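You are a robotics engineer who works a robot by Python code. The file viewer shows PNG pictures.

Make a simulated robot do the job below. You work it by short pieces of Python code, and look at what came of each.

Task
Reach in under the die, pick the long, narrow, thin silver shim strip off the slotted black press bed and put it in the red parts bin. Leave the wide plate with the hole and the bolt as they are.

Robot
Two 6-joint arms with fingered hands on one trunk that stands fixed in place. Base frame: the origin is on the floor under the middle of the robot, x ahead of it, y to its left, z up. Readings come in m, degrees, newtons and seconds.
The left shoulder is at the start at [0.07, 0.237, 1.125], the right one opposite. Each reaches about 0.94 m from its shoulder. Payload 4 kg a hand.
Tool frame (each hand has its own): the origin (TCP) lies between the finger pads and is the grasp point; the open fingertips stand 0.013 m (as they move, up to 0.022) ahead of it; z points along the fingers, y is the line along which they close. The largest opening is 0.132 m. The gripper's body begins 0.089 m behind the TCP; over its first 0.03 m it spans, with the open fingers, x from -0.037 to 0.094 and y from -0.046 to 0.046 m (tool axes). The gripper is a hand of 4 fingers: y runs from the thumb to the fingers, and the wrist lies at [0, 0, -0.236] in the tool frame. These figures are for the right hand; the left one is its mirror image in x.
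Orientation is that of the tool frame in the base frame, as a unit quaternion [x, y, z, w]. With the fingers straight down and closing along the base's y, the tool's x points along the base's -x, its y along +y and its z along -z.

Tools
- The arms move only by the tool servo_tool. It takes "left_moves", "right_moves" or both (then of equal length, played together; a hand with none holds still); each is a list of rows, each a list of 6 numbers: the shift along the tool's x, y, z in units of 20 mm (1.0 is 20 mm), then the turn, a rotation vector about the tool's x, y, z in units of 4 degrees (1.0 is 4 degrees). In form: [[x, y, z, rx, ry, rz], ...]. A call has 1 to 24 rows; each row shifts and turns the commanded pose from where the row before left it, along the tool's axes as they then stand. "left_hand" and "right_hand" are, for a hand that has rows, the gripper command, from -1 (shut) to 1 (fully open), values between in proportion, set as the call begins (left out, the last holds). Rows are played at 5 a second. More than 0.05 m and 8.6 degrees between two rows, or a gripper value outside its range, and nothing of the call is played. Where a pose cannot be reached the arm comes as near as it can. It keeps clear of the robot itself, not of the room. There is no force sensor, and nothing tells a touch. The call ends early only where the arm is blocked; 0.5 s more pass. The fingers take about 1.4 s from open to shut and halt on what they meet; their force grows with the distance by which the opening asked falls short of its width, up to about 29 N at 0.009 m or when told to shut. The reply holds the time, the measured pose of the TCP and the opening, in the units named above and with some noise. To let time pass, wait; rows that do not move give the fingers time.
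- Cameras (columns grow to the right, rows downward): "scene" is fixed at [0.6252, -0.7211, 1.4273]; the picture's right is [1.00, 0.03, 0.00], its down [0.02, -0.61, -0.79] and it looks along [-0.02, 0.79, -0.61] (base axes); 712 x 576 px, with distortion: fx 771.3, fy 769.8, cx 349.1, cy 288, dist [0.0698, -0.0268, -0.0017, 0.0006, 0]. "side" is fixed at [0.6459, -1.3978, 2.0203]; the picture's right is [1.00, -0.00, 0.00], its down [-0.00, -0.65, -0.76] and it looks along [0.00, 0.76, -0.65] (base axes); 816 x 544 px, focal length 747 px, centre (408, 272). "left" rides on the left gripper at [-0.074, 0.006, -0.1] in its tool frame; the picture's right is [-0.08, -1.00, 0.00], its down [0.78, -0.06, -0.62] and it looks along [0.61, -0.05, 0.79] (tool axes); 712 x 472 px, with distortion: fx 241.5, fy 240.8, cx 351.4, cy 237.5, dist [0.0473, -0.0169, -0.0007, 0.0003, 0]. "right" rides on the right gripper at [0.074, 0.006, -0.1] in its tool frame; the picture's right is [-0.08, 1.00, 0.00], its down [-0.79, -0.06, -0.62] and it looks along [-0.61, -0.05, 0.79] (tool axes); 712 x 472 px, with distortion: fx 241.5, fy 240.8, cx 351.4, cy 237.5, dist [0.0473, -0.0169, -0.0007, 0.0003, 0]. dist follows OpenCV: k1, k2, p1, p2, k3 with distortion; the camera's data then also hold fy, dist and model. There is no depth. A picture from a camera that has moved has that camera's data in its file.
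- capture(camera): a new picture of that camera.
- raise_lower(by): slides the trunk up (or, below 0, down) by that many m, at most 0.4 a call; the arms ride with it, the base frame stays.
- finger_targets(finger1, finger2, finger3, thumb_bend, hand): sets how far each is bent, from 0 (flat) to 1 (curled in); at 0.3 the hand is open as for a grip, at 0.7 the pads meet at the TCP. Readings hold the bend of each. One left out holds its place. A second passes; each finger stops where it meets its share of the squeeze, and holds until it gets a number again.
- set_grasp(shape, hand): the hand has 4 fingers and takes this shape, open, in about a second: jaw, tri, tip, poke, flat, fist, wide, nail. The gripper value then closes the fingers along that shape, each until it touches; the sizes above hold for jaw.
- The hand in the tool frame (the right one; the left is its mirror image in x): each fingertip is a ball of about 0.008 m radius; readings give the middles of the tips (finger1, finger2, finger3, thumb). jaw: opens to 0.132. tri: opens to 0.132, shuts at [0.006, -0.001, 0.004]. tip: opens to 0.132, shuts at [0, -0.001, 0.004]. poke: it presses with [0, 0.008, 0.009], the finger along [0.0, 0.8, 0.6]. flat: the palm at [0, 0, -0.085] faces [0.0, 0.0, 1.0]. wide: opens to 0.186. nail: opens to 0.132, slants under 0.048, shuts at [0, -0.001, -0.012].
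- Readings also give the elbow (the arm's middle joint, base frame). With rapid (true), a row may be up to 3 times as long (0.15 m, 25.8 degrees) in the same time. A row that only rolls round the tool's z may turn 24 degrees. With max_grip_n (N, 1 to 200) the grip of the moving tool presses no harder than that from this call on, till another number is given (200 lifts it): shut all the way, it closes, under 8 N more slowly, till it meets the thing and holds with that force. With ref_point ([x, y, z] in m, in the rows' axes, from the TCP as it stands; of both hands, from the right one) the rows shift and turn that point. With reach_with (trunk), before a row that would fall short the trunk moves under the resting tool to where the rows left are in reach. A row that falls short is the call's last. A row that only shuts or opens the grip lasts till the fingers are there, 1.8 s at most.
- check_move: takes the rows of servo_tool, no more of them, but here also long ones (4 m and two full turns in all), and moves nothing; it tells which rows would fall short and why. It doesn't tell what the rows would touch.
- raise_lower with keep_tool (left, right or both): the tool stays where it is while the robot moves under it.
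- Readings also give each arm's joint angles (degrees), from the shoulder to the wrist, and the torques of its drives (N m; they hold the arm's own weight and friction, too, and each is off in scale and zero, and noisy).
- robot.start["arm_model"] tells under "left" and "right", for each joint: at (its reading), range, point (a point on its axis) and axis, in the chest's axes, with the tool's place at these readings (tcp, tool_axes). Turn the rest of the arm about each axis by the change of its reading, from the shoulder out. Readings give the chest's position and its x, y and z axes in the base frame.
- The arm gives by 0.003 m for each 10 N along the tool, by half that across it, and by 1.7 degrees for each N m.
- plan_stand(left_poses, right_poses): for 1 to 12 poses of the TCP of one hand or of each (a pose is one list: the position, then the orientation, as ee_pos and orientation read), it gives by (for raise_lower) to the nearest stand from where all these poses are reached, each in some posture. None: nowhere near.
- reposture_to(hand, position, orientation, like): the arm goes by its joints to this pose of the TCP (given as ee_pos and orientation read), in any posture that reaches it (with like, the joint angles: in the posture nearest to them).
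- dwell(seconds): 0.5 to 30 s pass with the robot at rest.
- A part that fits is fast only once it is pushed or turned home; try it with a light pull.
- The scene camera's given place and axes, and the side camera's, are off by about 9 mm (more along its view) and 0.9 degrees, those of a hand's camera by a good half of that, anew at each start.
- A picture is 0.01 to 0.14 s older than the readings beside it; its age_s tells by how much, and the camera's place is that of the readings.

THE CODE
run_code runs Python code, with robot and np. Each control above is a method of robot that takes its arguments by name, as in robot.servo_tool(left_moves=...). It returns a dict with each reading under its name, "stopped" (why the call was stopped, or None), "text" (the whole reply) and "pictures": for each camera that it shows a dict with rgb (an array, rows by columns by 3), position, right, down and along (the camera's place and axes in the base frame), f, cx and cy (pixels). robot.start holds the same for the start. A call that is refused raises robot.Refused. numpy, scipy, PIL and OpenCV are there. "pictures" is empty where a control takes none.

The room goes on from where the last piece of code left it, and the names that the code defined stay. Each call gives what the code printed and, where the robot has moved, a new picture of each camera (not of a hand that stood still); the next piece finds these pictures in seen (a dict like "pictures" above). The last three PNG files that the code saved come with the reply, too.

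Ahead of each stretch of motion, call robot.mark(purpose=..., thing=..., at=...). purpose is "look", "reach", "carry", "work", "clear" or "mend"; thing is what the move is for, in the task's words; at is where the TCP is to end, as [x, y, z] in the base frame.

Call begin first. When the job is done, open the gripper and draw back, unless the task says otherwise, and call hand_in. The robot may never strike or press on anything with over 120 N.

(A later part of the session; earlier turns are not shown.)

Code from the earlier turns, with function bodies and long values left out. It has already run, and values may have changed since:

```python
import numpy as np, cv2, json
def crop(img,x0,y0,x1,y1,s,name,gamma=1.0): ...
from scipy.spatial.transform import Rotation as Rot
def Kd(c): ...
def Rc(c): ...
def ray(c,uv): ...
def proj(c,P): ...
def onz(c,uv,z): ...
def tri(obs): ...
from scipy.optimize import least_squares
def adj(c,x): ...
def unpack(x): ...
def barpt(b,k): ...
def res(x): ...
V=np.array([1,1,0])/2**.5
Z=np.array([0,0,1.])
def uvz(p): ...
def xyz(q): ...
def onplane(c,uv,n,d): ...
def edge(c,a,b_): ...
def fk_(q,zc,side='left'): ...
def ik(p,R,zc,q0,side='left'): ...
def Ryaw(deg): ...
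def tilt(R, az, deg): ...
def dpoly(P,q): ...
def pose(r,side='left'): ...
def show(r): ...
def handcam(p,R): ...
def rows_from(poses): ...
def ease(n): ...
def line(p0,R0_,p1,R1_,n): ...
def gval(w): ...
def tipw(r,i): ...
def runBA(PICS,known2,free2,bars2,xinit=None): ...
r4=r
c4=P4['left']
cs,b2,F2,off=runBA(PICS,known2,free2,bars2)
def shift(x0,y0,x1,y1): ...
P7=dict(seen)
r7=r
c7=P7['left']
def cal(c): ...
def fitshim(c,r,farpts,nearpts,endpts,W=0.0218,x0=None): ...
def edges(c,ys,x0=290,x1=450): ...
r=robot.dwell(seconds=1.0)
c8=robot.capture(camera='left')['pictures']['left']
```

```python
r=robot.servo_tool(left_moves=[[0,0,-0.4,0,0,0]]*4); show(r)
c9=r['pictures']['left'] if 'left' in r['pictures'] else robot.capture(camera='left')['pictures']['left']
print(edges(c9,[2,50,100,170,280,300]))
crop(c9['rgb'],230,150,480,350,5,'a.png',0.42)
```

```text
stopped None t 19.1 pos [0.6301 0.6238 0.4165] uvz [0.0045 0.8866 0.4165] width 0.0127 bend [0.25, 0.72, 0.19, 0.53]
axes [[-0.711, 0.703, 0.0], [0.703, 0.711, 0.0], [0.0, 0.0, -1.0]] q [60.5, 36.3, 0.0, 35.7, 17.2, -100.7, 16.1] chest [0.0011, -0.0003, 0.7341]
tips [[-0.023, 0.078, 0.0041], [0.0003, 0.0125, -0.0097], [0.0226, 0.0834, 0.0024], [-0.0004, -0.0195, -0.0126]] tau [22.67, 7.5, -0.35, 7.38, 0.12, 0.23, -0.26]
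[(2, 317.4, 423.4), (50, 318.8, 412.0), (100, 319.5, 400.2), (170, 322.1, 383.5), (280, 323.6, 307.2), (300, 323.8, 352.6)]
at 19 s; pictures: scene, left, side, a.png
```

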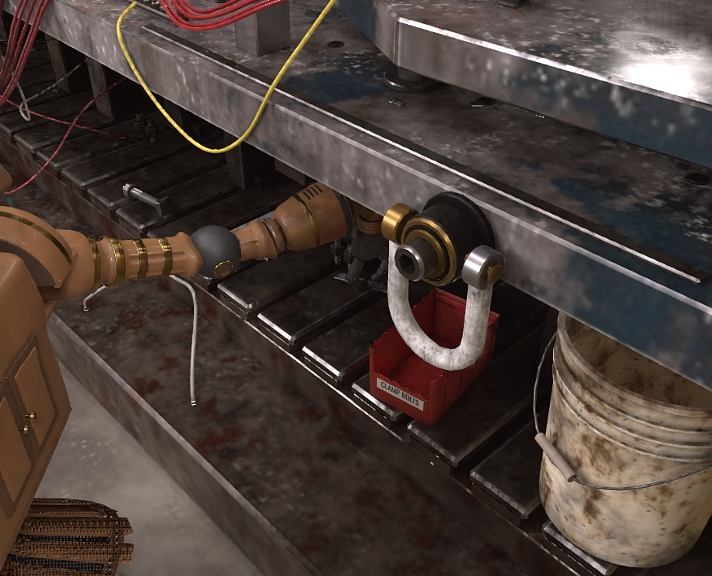

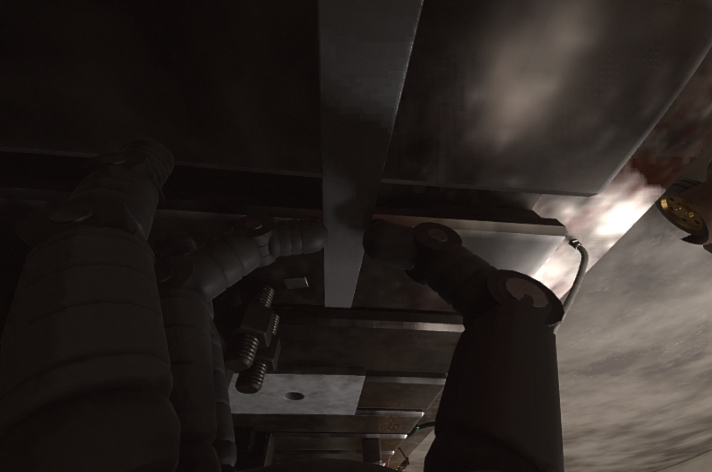

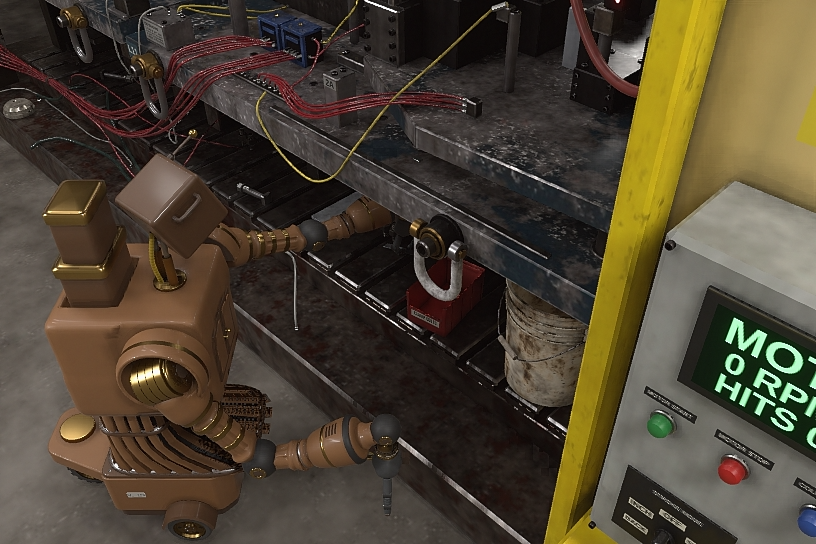

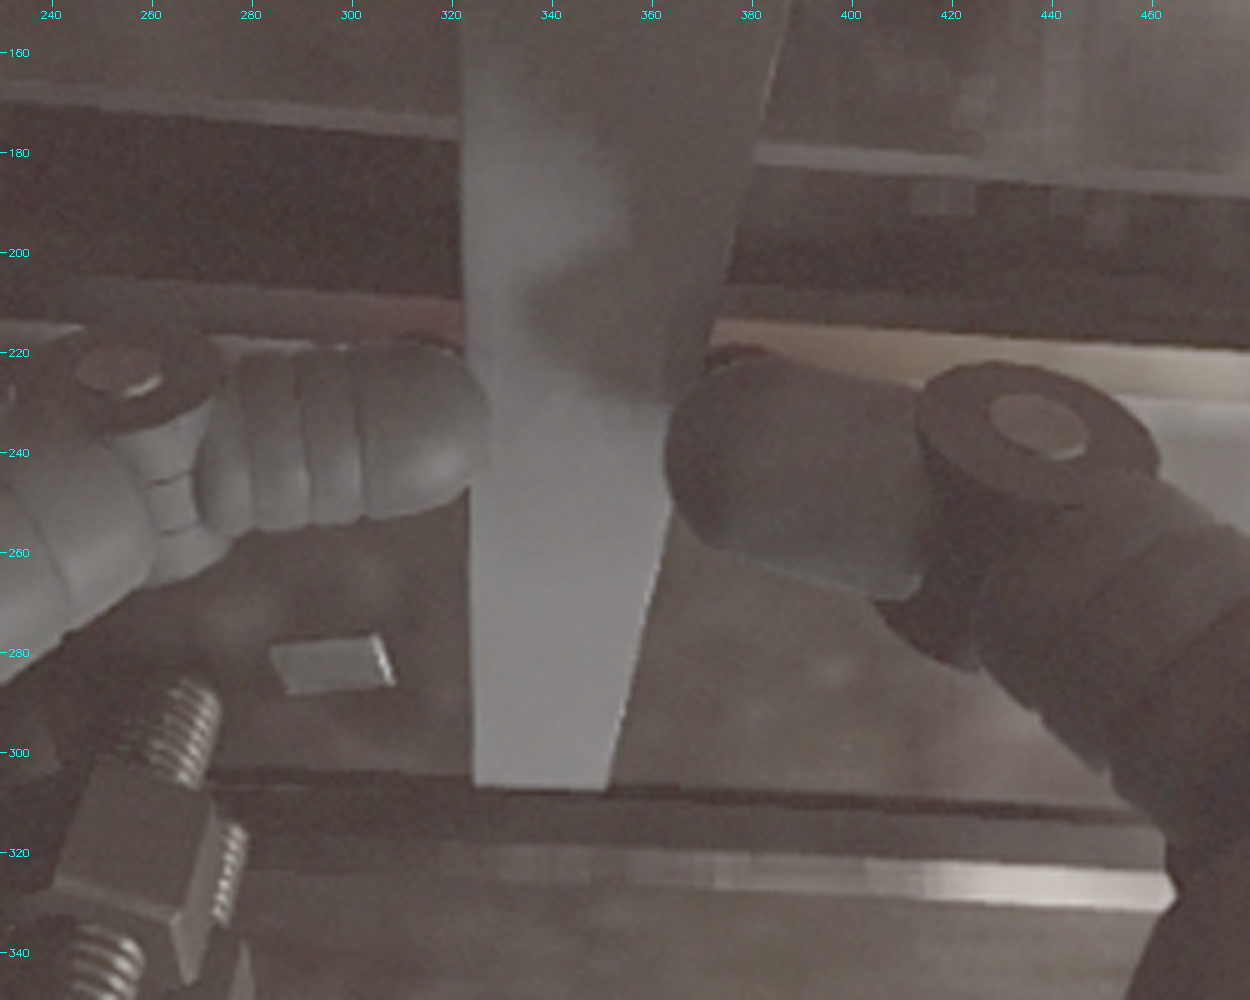

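```python
csc=cs['scene']
BC={n:uvz(onz(csc,uv,0.472)) for n,uv in dict(TFL=(371,347.5),TFR=(433,379.7),TBL=(435.5,287.5),TBR=(498.5,314.5)).items()}
print(BC); print('bottom',uvz(onz(csc,(431,425.5),0.35)),uvz(onz(csc,(370,393),0.35)),'front wall top',uvz(onplane(csc,(400,384),V,0.708)))
bc=np.mean(list(BC.values()),0); ax=(BC['TBL']+BC['TBR']-BC['TFL']-BC['TFR'])/2; print(bc,np.linalg.norm(ax),np.degrees(np.arctan2(*xyz(ax)[[1,0]])))
def Rhand(yaw,t): return Ryaw(yaw)@Rot.from_euler('y',t,degrees=True).as_matrix()
print(Rhand(-126,16).T)
def shim_pts(p,R):
    d=np.array([np.cos(np.radians(16)),0,np.sin(np.radians(16))])
    return np.array([p+R@(np.array([0,-0.0022+w,-0.002])+d*s) for s in np.linspace(-0.096,0.106,21) for w in (-0.011,0.011)])
def bin_clear(Q):
    Q=np.array([uvz(q) for q in Q]); best=9
    for a_,b_ in (('TFL','TBL'),('TBL','TBR'),('TBR','TFR')):
        A=BC[a_][:2];B=BC[b_][:2]; t=np.clip((Q[:,:2]-A)@(B-A)/((B-A)@(B-A)),0,1)
        dh=np.linalg.norm(A+t[:,None]*(B-A)-Q[:,:2],axis=1); best=min(best,np.hypot(dh,np.maximum(Q[:,2]-0.475,0)).min())
    return best
p,R=pose(r); q0=uvz(p); tgt=np.array([bc[0],bc[1]-0.005,0.508])
n=20; path=[(p,R)]
for t in np.linspace(0,1,n+1)[1:]:
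    s=3*t**2-2*t**3
    sz=min(t/0.55,1); sz=0.5*(3*sz**2-2*sz**3)+0.5*(1-(1-sz)**2)
    qq=np.array([q0[0]+(tgt[0]-q0[0])*s,q0[1]+(tgt[1]-q0[1])*s,q0[2]+(tgt[2]-q0[2])*sz])
    path.append((xyz(qq),Rhand(-44.7+(-126+44.7)*s,16*s)))
q=np.array(r['left_joint angles'])
for pp,RR in path:
    q,e=ik(pp,RR,0.734,q); tips=np.array([pp+RR@np.array(t) for t in r['left_fingertips']])
    print(uvz(pp).round(3),q.round(0),round(e,4),round(bin_clear(shim_pts(pp,RR)),3),round(bin_clear(tips)-0.008,3))
rows=rows_from(path); print(np.abs(rows).max(0)); print(robot.check_move(left_moves=rows)['text'])
```

```text
{'TFL': array([0.1992, 0.6959, 0.472 ]), 'TFR': array([0.336 , 0.7151, 0.472 ]), 'TBL': array([0.1589, 0.9223, 0.472 ]), 'TBR': array([0.3023, 0.9453, 0.472 ])}
bottom [0.3362 0.7205 0.35  ] [0.1969 0.6977 0.35  ] front wall top [0.265  0.708  0.4158]
[0.2491 0.8197 0.472 ] 0.2313456307500728 54.20933109580896
[[ 0.565   0.7777  0.2756]
 [ 0.809  -0.5878  0.    ]
 [ 0.162   0.223  -0.9613]]
[0.004 0.887 0.416] [  61.   36.    0.   35.   17. -100.   16.] 0.0 0.066 0.131
[0.006 0.886 0.426] [  61.   36.    0.   36.   17. -102.   16.] 0.0 0.064 0.128
[0.011 0.885 0.436] [  62.   36.    0.   37.   16. -103.   14.] 0.0 0.06 0.12
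[0.019 0.882 0.446] [  63.   35.    0.   38.   15. -105.   12.] 0.0 0.052 0.108
[0.03  0.879 0.457] [  63.   34.    0.   39.   13. -106.   10.] 0.0 0.044 0.092
[0.043 0.875 0.468] [  64.   32.    0.   40.   12. -108.    6.] 0.0 0.037 0.073
[0.057 0.871 0.479] [  65.   31.    0.   41.   10. -109.    2.] 0.0 0.034 0.051
[0.073 0.866 0.488] [  66.   29.    0.   42.    7. -110.   -2.] 0.0 0.036 0.028
[0.091 0.861 0.496] [  66.   27.    0.   43.    5. -111.   -6.] 0.0 0.039 0.011
[0.108 0.856 0.503] [  67.   25.    0.   44.    3. -111.  -11.] 0.0 0.041 0.015
[0.127 0.851 0.507] [  67.   23.    0.   46.    1. -112.  -16.] 0.0 0.041 0.025
[0.145 0.845 0.508] [  66.   21.    0.   47.   -0. -111.  -21.] 0.0 0.038 0.027
[0.163 0.84  0.508] [  66.   19.    0.   48.   -2. -111.  -25.] 0.0 0.035 0.033
[0.18  0.835 0.508] [  65.   17.    0.   49.   -3. -110.  -30.] 0.0 0.031 0.038
[0.196 0.83  0.508] [  65.   16.    0.   50.   -4. -109.  -34.] 0.0 0.029 0.037
[0.211 0.826 0.508] [  65.   14.    0.   51.   -5. -108.  -38.] 0.0 0.03 0.028
[0.224 0.822 0.508] [  64.   13.    0.   52.   -6. -108.  -41.] 0.0 0.032 0.02
[0.234 0.819 0.508] [  64.   12.    0.   53.   -6. -107.  -44.] 0.0 0.034 0.016
[0.242 0.817 0.508] [  64.   11.    0.   53.   -6. -106.  -46.] 0.0 0.036 0.015
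[0.247 0.815 0.508] [  64.   11.    0.   53.   -7. -106.  -47.] 0.0 0.038 0.015
[0.249 0.815 0.508] [  64.   11.    0.   53.   -7. -106.  -48.] 0.0 0.038 0.016
[0.8787 0.5577 0.5654 0.2783 0.2987 1.5067]
every row is in reach
left fingertips at the last pose, as now bent (base frame): [[0.805, 0.337, 0.498], [0.762, 0.39, 0.518], [0.834, 0.37, 0.513], [0.736, 0.409, 0.52]]
at 19 s; pictures: scene, side
```

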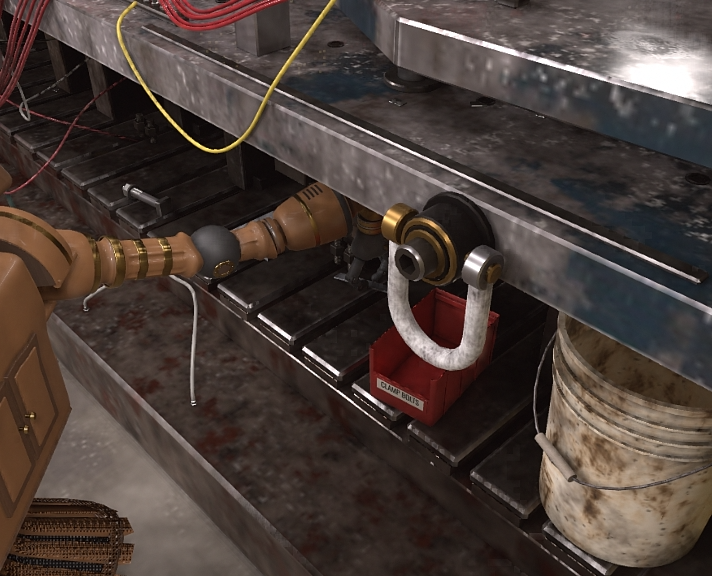

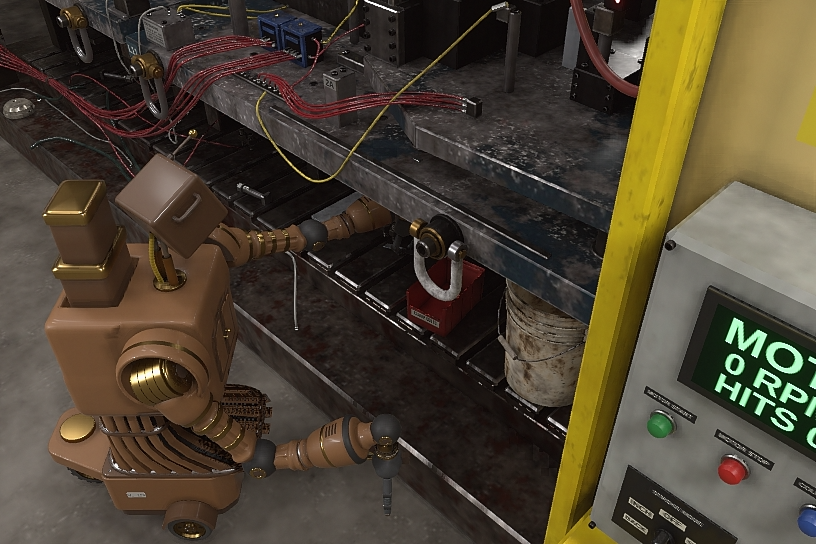

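```python
tgt=np.array([bc[0],bc[1]-0.005,0.514]); n=22; path=[(p,R)]
for t in np.linspace(0,1,n+1)[1:]:
    s=3*t**2-2*t**3
    sz=min(t/0.48,1); sz=0.5*(3*sz**2-2*sz**3)+0.5*(1-(1-sz)**2)
    qq=np.array([q0[0]+(tgt[0]-q0[0])*s,q0[1]+(tgt[1]-q0[1])*s,q0[2]+(tgt[2]-q0[2])*sz])
    path.append((xyz(qq),Rhand(-44.7+(-125.8+44.7)*s,16*s)))
cl=min(bin_clear([pp+RR@np.array(t) for t in r['left_fingertips']])-0.008 for pp,RR in path); print(cl)
rows=rows_from(path); txt=robot.check_move(left_moves=rows)['text']; print(txt)
assert 'every row is in reach' in txt and cl>0.018
r=robot.servo_tool(left_moves=rows); show(r)
```

```text
0.0209218477616544
every row is in reach
left fingertips at the last pose, as now bent (base frame): [[0.805, 0.338, 0.504], [0.762, 0.391, 0.524], [0.834, 0.371, 0.519], [0.736, 0.409, 0.526]]
stopped None t 24.4 pos [0.7528 0.4011 0.5148] uvz [0.2487 0.8159 0.5148] width 0.0126 bend [0.25, 0.72, 0.19, 0.53]
axes [[0.56, 0.782, 0.274], [0.813, -0.582, 0.0], [0.16, 0.222, -0.962]] q [64.5, 10.8, 0.0, 52.8, -6.9, -106.4, -47.5] chest [0.0012, -0.0004, 0.7341]
tips [[-0.023, 0.078, 0.0041], [0.0003, 0.0125, -0.0097], [0.0226, 0.0834, 0.0024], [-0.0004, -0.0195, -0.0126]] tau [27.35, 2.53, -0.3, 7.44, -0.06, 0.36, -0.24]
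at 24 s; pictures: scene, left, side
```

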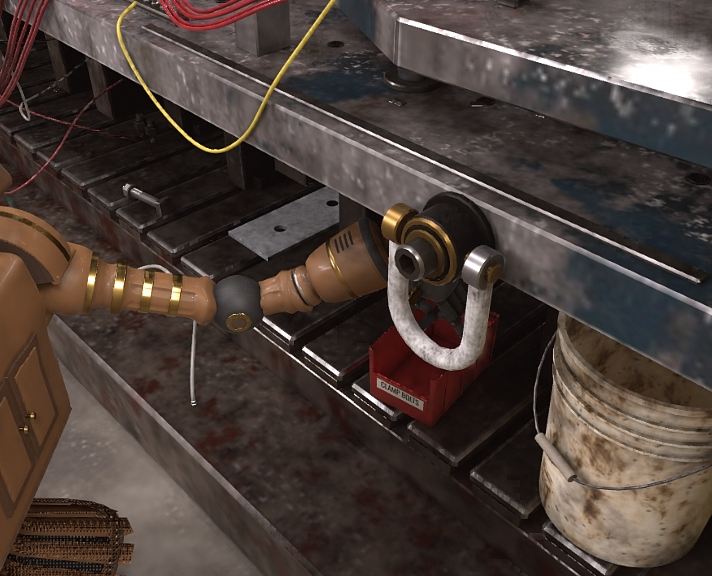

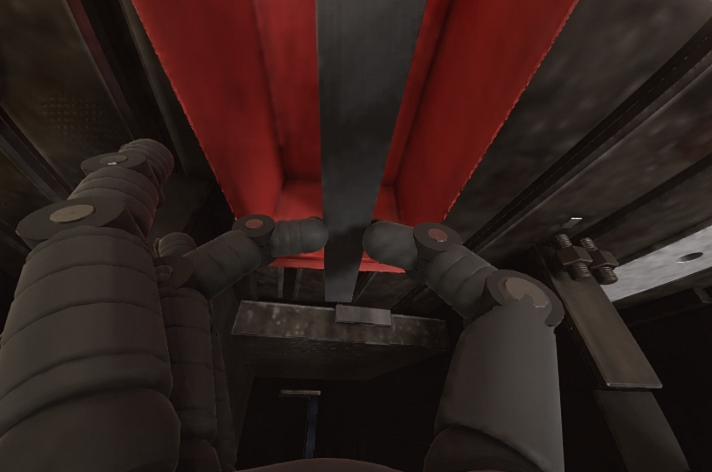

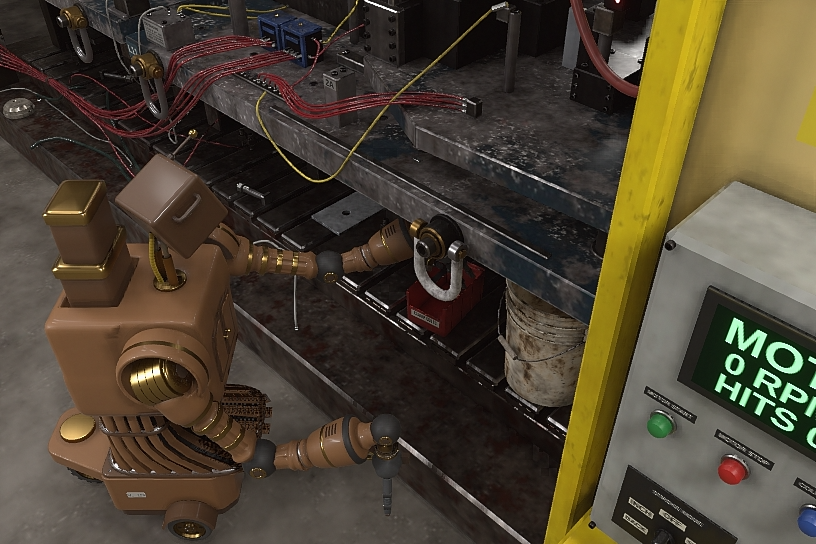

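```python
P10=dict(seen); r10=r; c10=P10['left']
print(edges(c10,[2,50,100,170,280,295]))
crop(c10['rgb'],200,130,480,330,4,'a.png',0.6)
crop(c10['rgb'],100,0,612,472,2,'b.png',0.6)
crop(P10['scene']['rgb'],360,250,510,430,6,'c.png',0.55)
```

```text
[(2, 314.3, 448.5), (50, 438.3, 433.5), (100, 422.7, 418.2), (170, 401.0, 397.1), (280, 294.7, 356.4), (295, 324.3, 352.6)]
at 24 s; pictures: a.png, b.png, c.png
```

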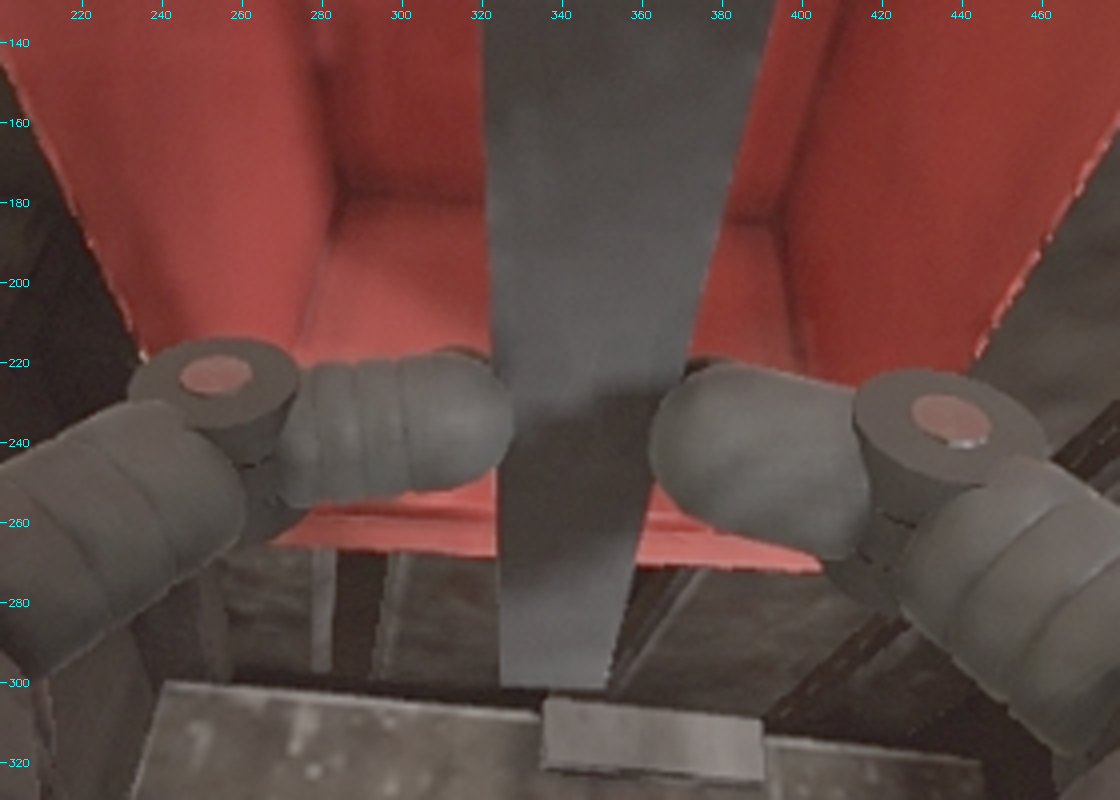

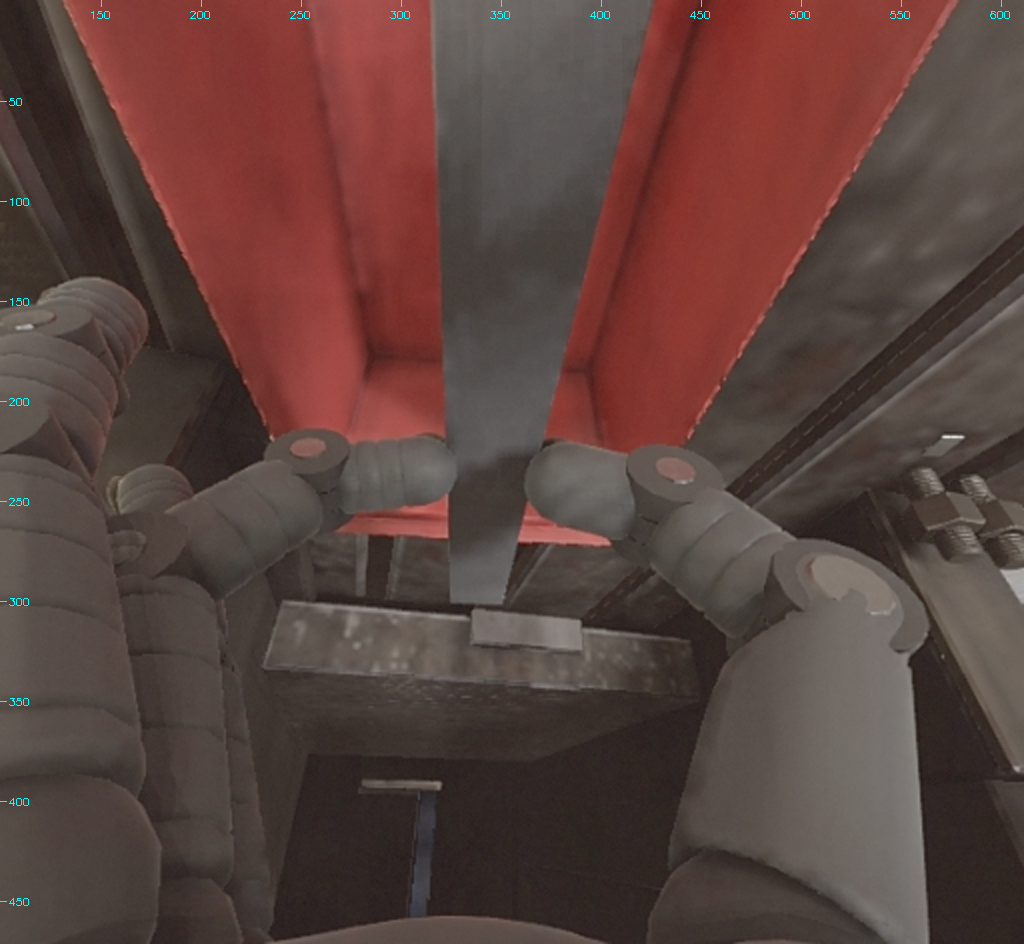

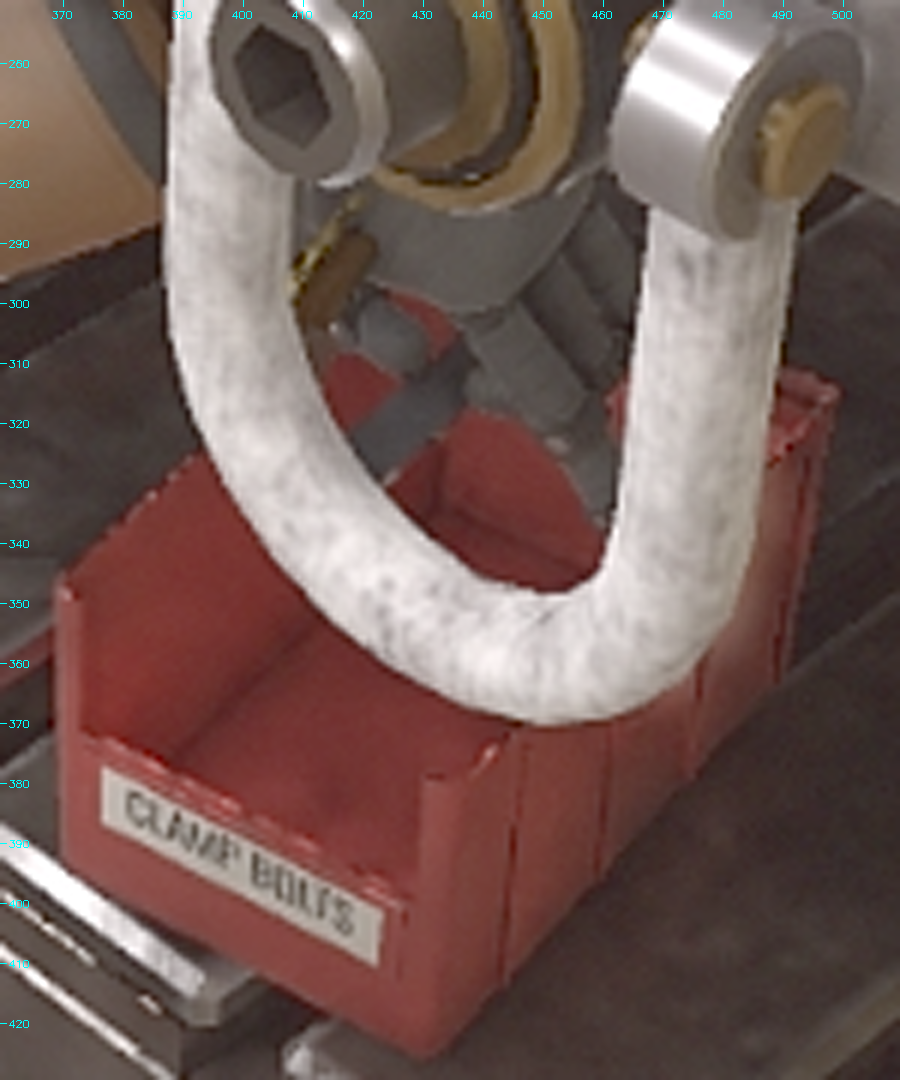

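```python
k10=cal(c10); p,R=pose(r10)
A=xyz(ax/np.linalg.norm(ax)); B=np.cross(A,Z)  # A into the bin, B to its right
O=xyz(bc); 
def bn(P): P=np.array(P); return np.array([(P-O)@A,(P-O)@B,P[2]])
print('tcp',bn(p))
print('floor back corner L', [bn(tri([(k10,(395,185)),(csc,(432.5,334))])[0])],tri([(k10,(395,185)),(csc,(432.5,334))])[1])
for zf in (0.354,):
    print('floor',[bn(onz(k10,uv,zf)) for uv in [(285,177.5),(395,185),(256,20),(446,20)]])
for zt in (0.468,0.472,0.476):
    print(zt,'rim R',[bn(onz(k10,uv,zt))[:2] for uv in [(131,1),(181,110),(235,218)]],'rim L',[bn(onz(k10,uv,zt))[:2] for uv in [(577,1),(510,110),(444,218)]],'back',[bn(onz(k10,uv,zt))[:2] for uv in [(280,266),(380,271),(300,258),(300,261)]])
x=fitshim(c10,r10,[(316,1),(319.5,140),(322,200),(324.7,300.5)],[(426.5,1),(392,140),(376,200),(351.3,301.3)],[(324.7,300.5),(351.3,301.3)])
print('front wall top inner', bn(onplane(csc,(400,382.5),Z,0.416)), 'floor left edge front',bn(onz(csc,(388.5,376),0.354)))
# knuckles in the tool frame
for nm,uv,xx in [('thumb knuckle outer',(563,312),-0.011),('thumb prox outer',(560,400),-0.003),('thumb prox outer low',(563,465),-0.003),('thumb mid',(437,235),-0.011),('f2 knuckle',(160,272),-0.009),('f2 mid',(253,223),-0.009)]:
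    n_=R[:,0]; q=onplane(k10,uv,n_,n_@(p+R[:,0]*xx)); print(nm,R.T@(q-p))
```

```text
tcp [-0.0036 -0.001   0.5148]
floor back corner L [array([ 0.1188, -0.0722,  0.3442])] [array([ 0.1, -0.1]), array([ 0.1, -0. ])]
floor [array([0.1111, 0.0675, 0.354 ]), array([ 0.1105, -0.0693,  0.354 ]), array([-0.0336,  0.068 ,  0.354 ]), array([-0.0455, -0.0696,  0.354 ])]
0.468 rim R [array([-0.0632,  0.0792]), array([-0.0245,  0.0798]), array([0.0558, 0.0785])] rim L [array([-0.0769, -0.0792]), array([-0.0386, -0.0789]), array([ 0.0411, -0.079 ])] back [array([0.1279, 0.0559]), array([ 0.1287, -0.0463]), array([0.1104, 0.0346]), array([0.1161, 0.0351])]
0.472 rim R [array([-0.0642,  0.0766]), array([-0.0267,  0.0772]), array([0.0509, 0.0759])] rim L [array([-0.0774, -0.0766]), array([-0.0403, -0.0762]), array([ 0.0367, -0.0764])] back [array([0.1206, 0.0541]), array([ 0.1214, -0.0447]), array([0.1037, 0.0335]), array([0.1092, 0.034 ])]
0.476 rim R [array([-0.0651,  0.0741]), array([-0.0289,  0.0746]), array([0.046 , 0.0734])] rim L [array([-0.0779, -0.0739]), array([-0.0421, -0.0735]), array([ 0.0323, -0.0737])] back [array([0.1134, 0.0523]), array([ 0.1141, -0.0431]), array([0.097 , 0.0324]), array([0.1023, 0.0328])]
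y,z in tool [-0.002  -0.0037] yaw,pitch [  0.0971 -18.5925] res [-0.1   0.16 -0.05 -0.01  0.   -0.15  0.18 -0.03] end along [np.float64(0.1047), np.float64(0.1043)] end uvz [array([0.2407, 0.9196, 0.5134]), array([0.2192, 0.9156, 0.5134])]
front wall top inner [-0.1096 -0.0043  0.416 ] floor left edge front [-0.0542 -0.0673  0.354 ]
thumb knuckle outer [-0.011  -0.0615 -0.0548]
thumb prox outer [-0.003  -0.0519 -0.0736]
thumb prox outer low [-0.003  -0.0444 -0.085 ]
thumb mid [-0.011  -0.0362 -0.0217]
f2 knuckle [-0.009   0.0522 -0.0446]
f2 mid [-0.009   0.0343 -0.0178]
at 24 s; pictures: none, as the robot has not moved
```

```python
robot.mark(purpose='carry',thing='shim strip into the red parts bin',at=(O+A*-0.004+Z*(0.386-O[2])).tolist())
r=robot.finger_targets(finger1=0.55,finger3=0.55,hand='left'); show(r)
c11=robot.capture(camera='left')['pictures']['left']
crop(c11['rgb'],0,100,620,472,2,'a.png',0.6)
```

```text
stopped None t 25.5 pos [0.7528 0.4011 0.5147] uvz [0.2487 0.8159 0.5147] width 0.0751 bend [0.35, 0.72, 0.29, 0.53]
axes [[0.56, 0.782, 0.274], [0.813, -0.582, 0.0], [0.16, 0.222, -0.962]] q [64.5, 10.8, 0.0, 52.8, -6.9, -106.4, -47.5] chest [0.0012, -0.0004, 0.7341]
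tips [[-0.0231, 0.0642, 0.0092], [0.0003, 0.0125, -0.0097], [0.022, 0.073, 0.0065], [-0.0004, -0.0195, -0.0126]] tau [27.0, 2.43, -0.22, 7.66, -0.05, 0.3, -0.21]
at 26 s; pictures: scene, left, side, a.png
```

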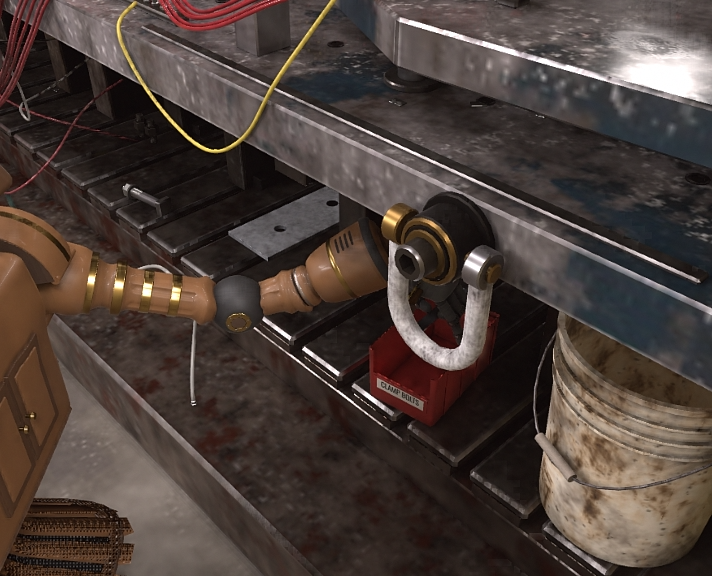

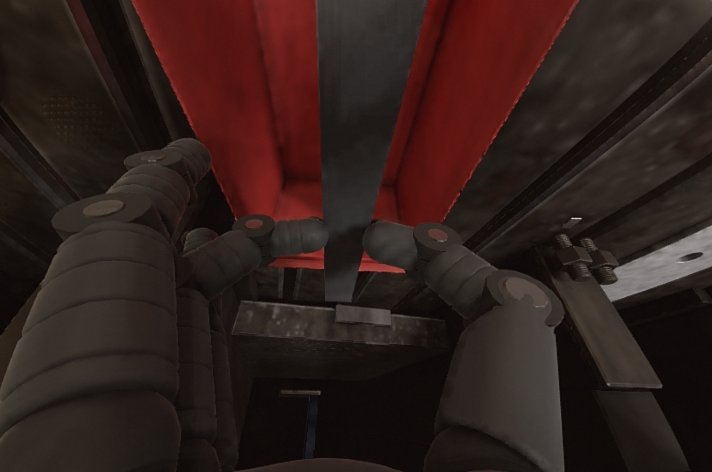

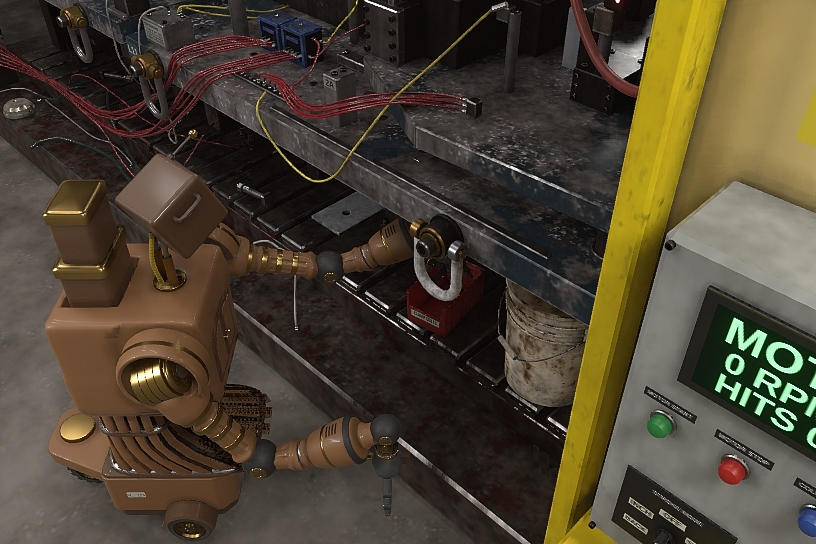

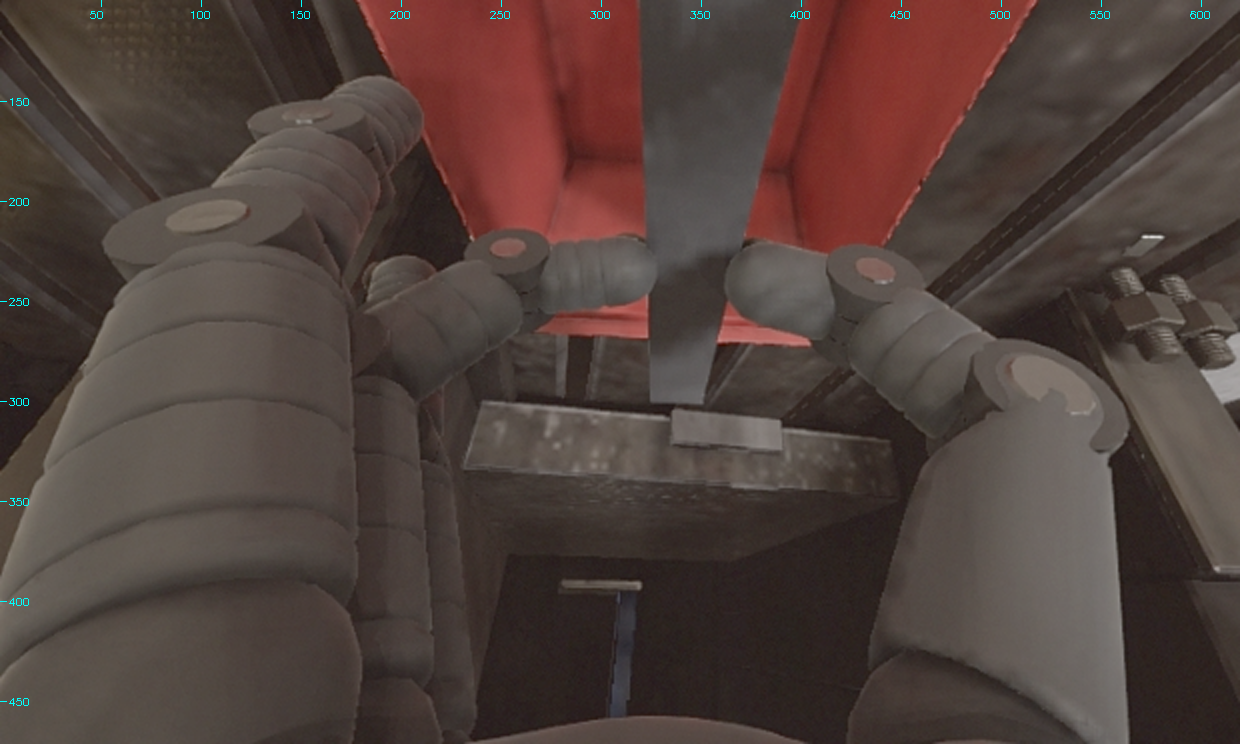

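```python
r=robot.dwell(seconds=2.0); show(r)
c11=robot.capture(camera='left')['pictures']['left']
crop(c11['rgb'],0,100,620,472,2,'a.png',0.6)
```

```text
stopped None t 27.5 pos [0.7528 0.4011 0.5147] uvz [0.2487 0.8159 0.5147] width 0.0735 bend [0.36, 0.72, 0.3, 0.53]
axes [[0.56, 0.782, 0.274], [0.813, -0.582, 0.0], [0.16, 0.222, -0.962]] q [64.5, 10.8, 0.0, 52.8, -6.9, -106.4, -47.5] chest [0.0012, -0.0004, 0.7341]
tips [[-0.0228, 0.0623, 0.0099], [0.0003, 0.0125, -0.0097], [0.0231, 0.0722, 0.0086], [-0.0004, -0.0195, -0.0126]] tau [26.98, 2.54, -0.13, 7.48, -0.02, 0.38, -0.2]
at 28 s; pictures: scene, side, a.png
```

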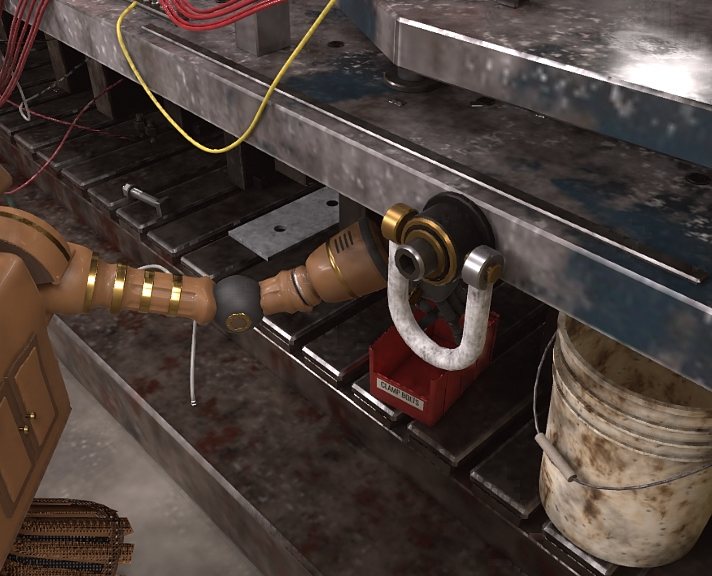

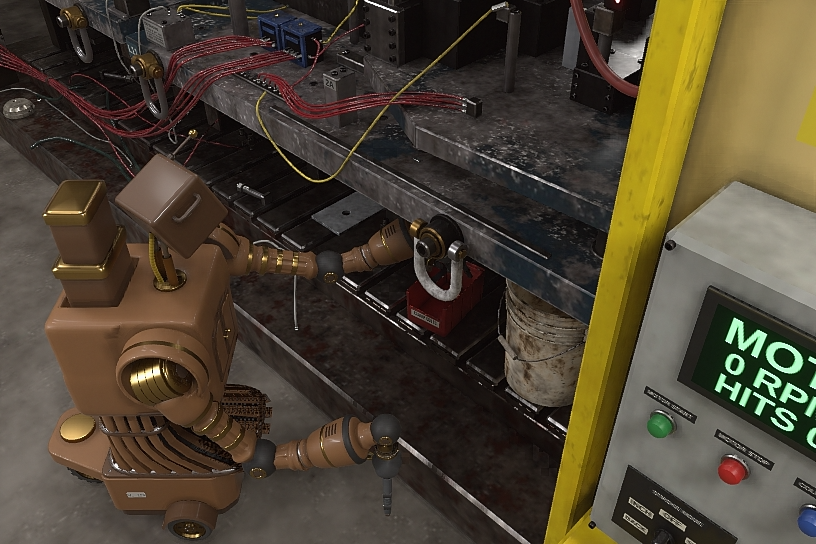

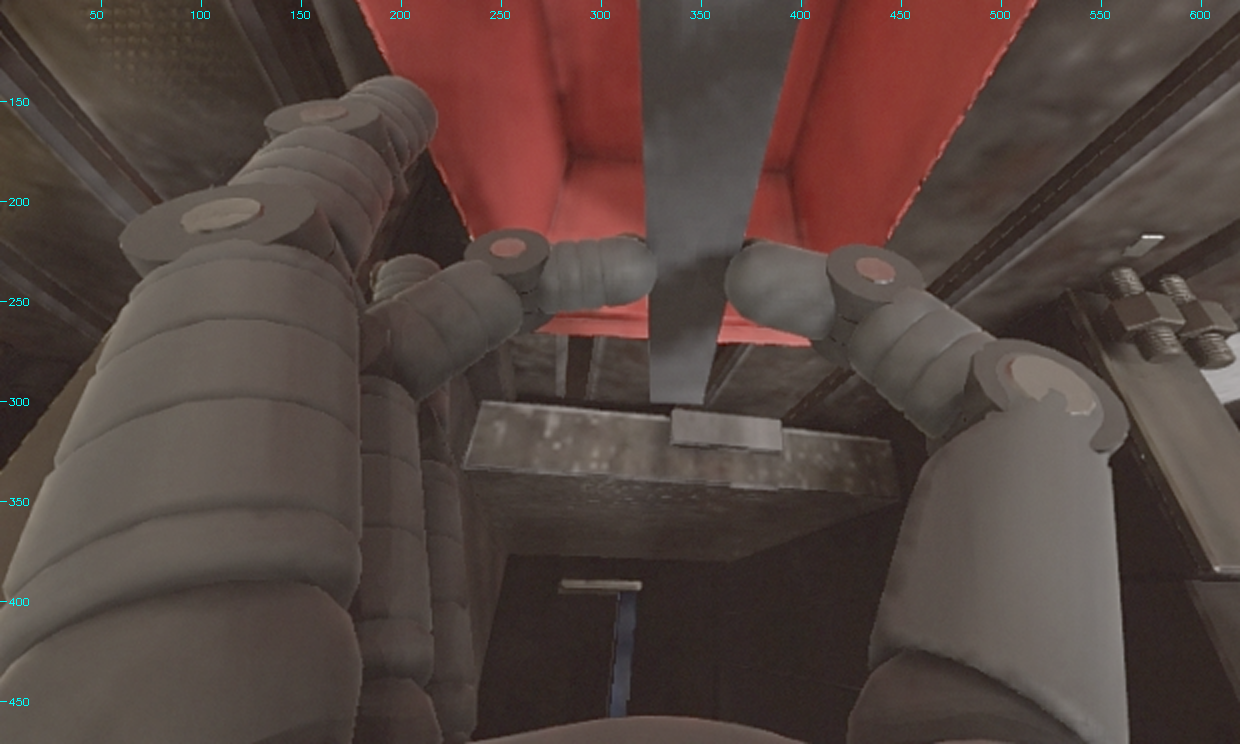

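```python
r=robot.finger_targets(finger1=0.55,finger3=0.55,hand='left'); show(r); print(r['text'])
```

```text
stopped None t 28.8 pos [0.7527 0.4016 0.5154] uvz [0.2483 0.8162 0.5154] width 0.0639 bend [0.4, 0.77, 0.34, 0.52]
axes [[0.56, 0.782, 0.274], [0.813, -0.582, 0.0], [0.16, 0.222, -0.962]] q [64.6, 10.8, 0.0, 52.8, -7.0, -106.4, -47.5] chest [0.0011, -0.0005, 0.7341]
tips [[-0.0224, 0.0576, 0.0094], [-0.0004, 0.0056, -0.0149], [0.0225, 0.066, 0.0092], [-0.0002, -0.0152, -0.0143]] tau [26.21, 2.08, -0.22, 7.24, 0.07, 0.27, -0.21]
time: 28.8
left_ee_pos: [0.7527, 0.4016, 0.5154]
left_orientation: [0.881, 0.453, 0.123, -0.063]
left_width: 0.0639
left_shape: fingers
left_bend: [0.4, 0.77, 0.34, 0.52]
left_fingertips: [[-0.0224, 0.0576, 0.0094], [-0.0004, 0.0056, -0.0149], [0.0225, 0.066, 0.0092], [-0.0002, -0.0152, -0.0143]]
left_joint angles: [64.6, 10.8, 0.0, 52.8, -7.0, -106.4, -47.5]
left_joint torques: [26.21, 2.08, -0.22, 7.24, 0.07, 0.27, -0.21]
left_elbow: [0.4025, 0.3033, 0.6097]
right_ee_pos: [0.5792, -0.2363, 0.3058]
right_orientation: [0.0, 1.0, 0.0, 0.0]
right_width: 0.1321
right_shape: jaw
right_bend: [0.3, 0.3, 0.3, 0.3]
right_fingertips: [[0.0228, 0.0744, 0.0052], [0.0002, 0.0734, 0.005], [-0.0227, 0.0738, 0.0044], [0.0002, -0.0746, 0.0042]]
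right_joint angles: [26.0, 0.0, 0.0, 88.8, 0.0, -114.9, -90.0]
right_joint torques: [17.55, -0.85, 1.43, 6.93, 0.12, 0.0, -0.02]
right_elbow: [0.2512, -0.2363, 0.4261]
trunk travel left (down, up): [-0.217, 0.723]
chest position: [0.0011, -0.0005, 0.7341]
chest axes: [[1.0, 0.0, -0.0004], [0.0, 1.0, 0.0], [0.0004, 0.0, 1.0]]
at 29 s; pictures: scene, left, side
```

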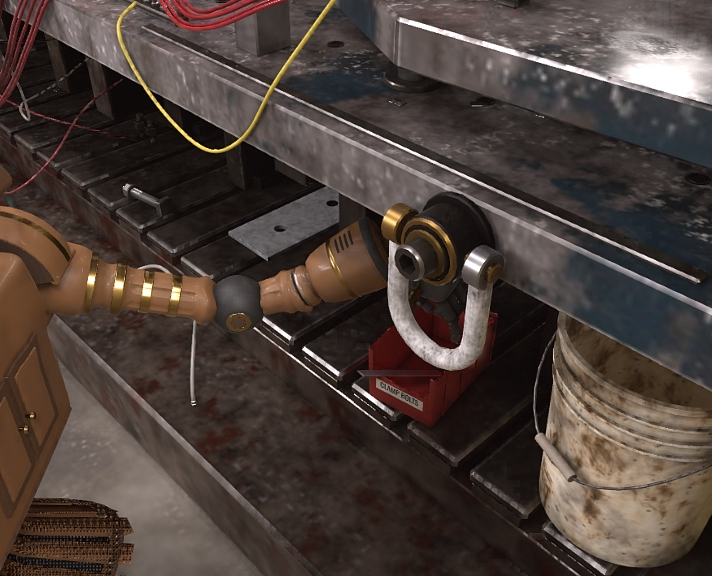

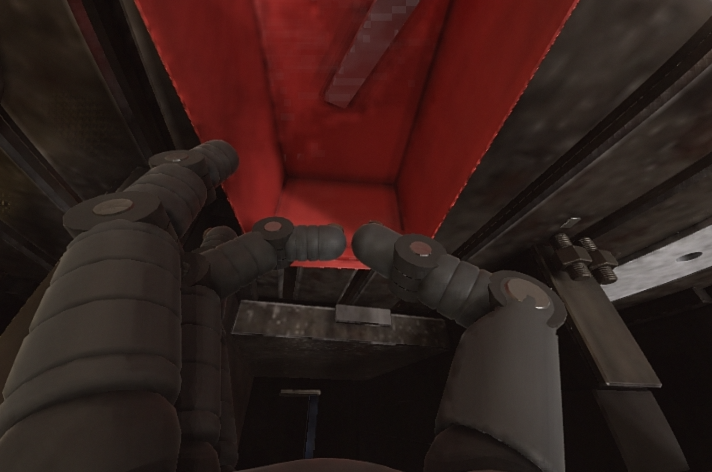

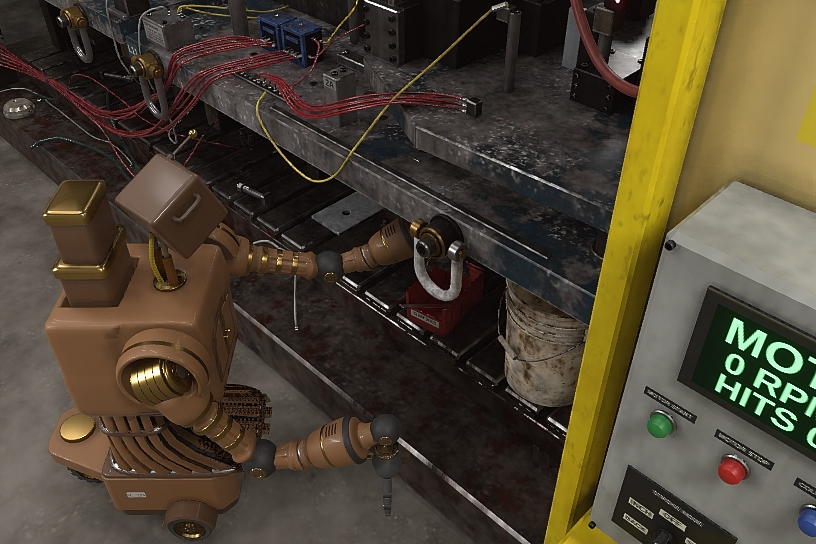

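```python
P12=dict(seen); r12=r
N={k:robot.capture(camera=k)['pictures'][k] for k in ('scene','side','left')}
crop(N['scene']['rgb'],340,290,510,440,6,'a.png',0.55)
crop(N['side']['rgb'],385,250,495,345,9,'b.png',0.55)
crop(N['left']['rgb'],200,0,520,280,3,'c.png',0.6)
print(np.abs(cv2.GaussianBlur(N['left']['rgb'],(5,5),0).astype(int)-cv2.GaussianBlur(P12['left']['rgb'],(5,5),0))[:120,300:440].mean())
```

```text
5.092003968253969
at 33 s; pictures: a.png, b.png, c.png
```

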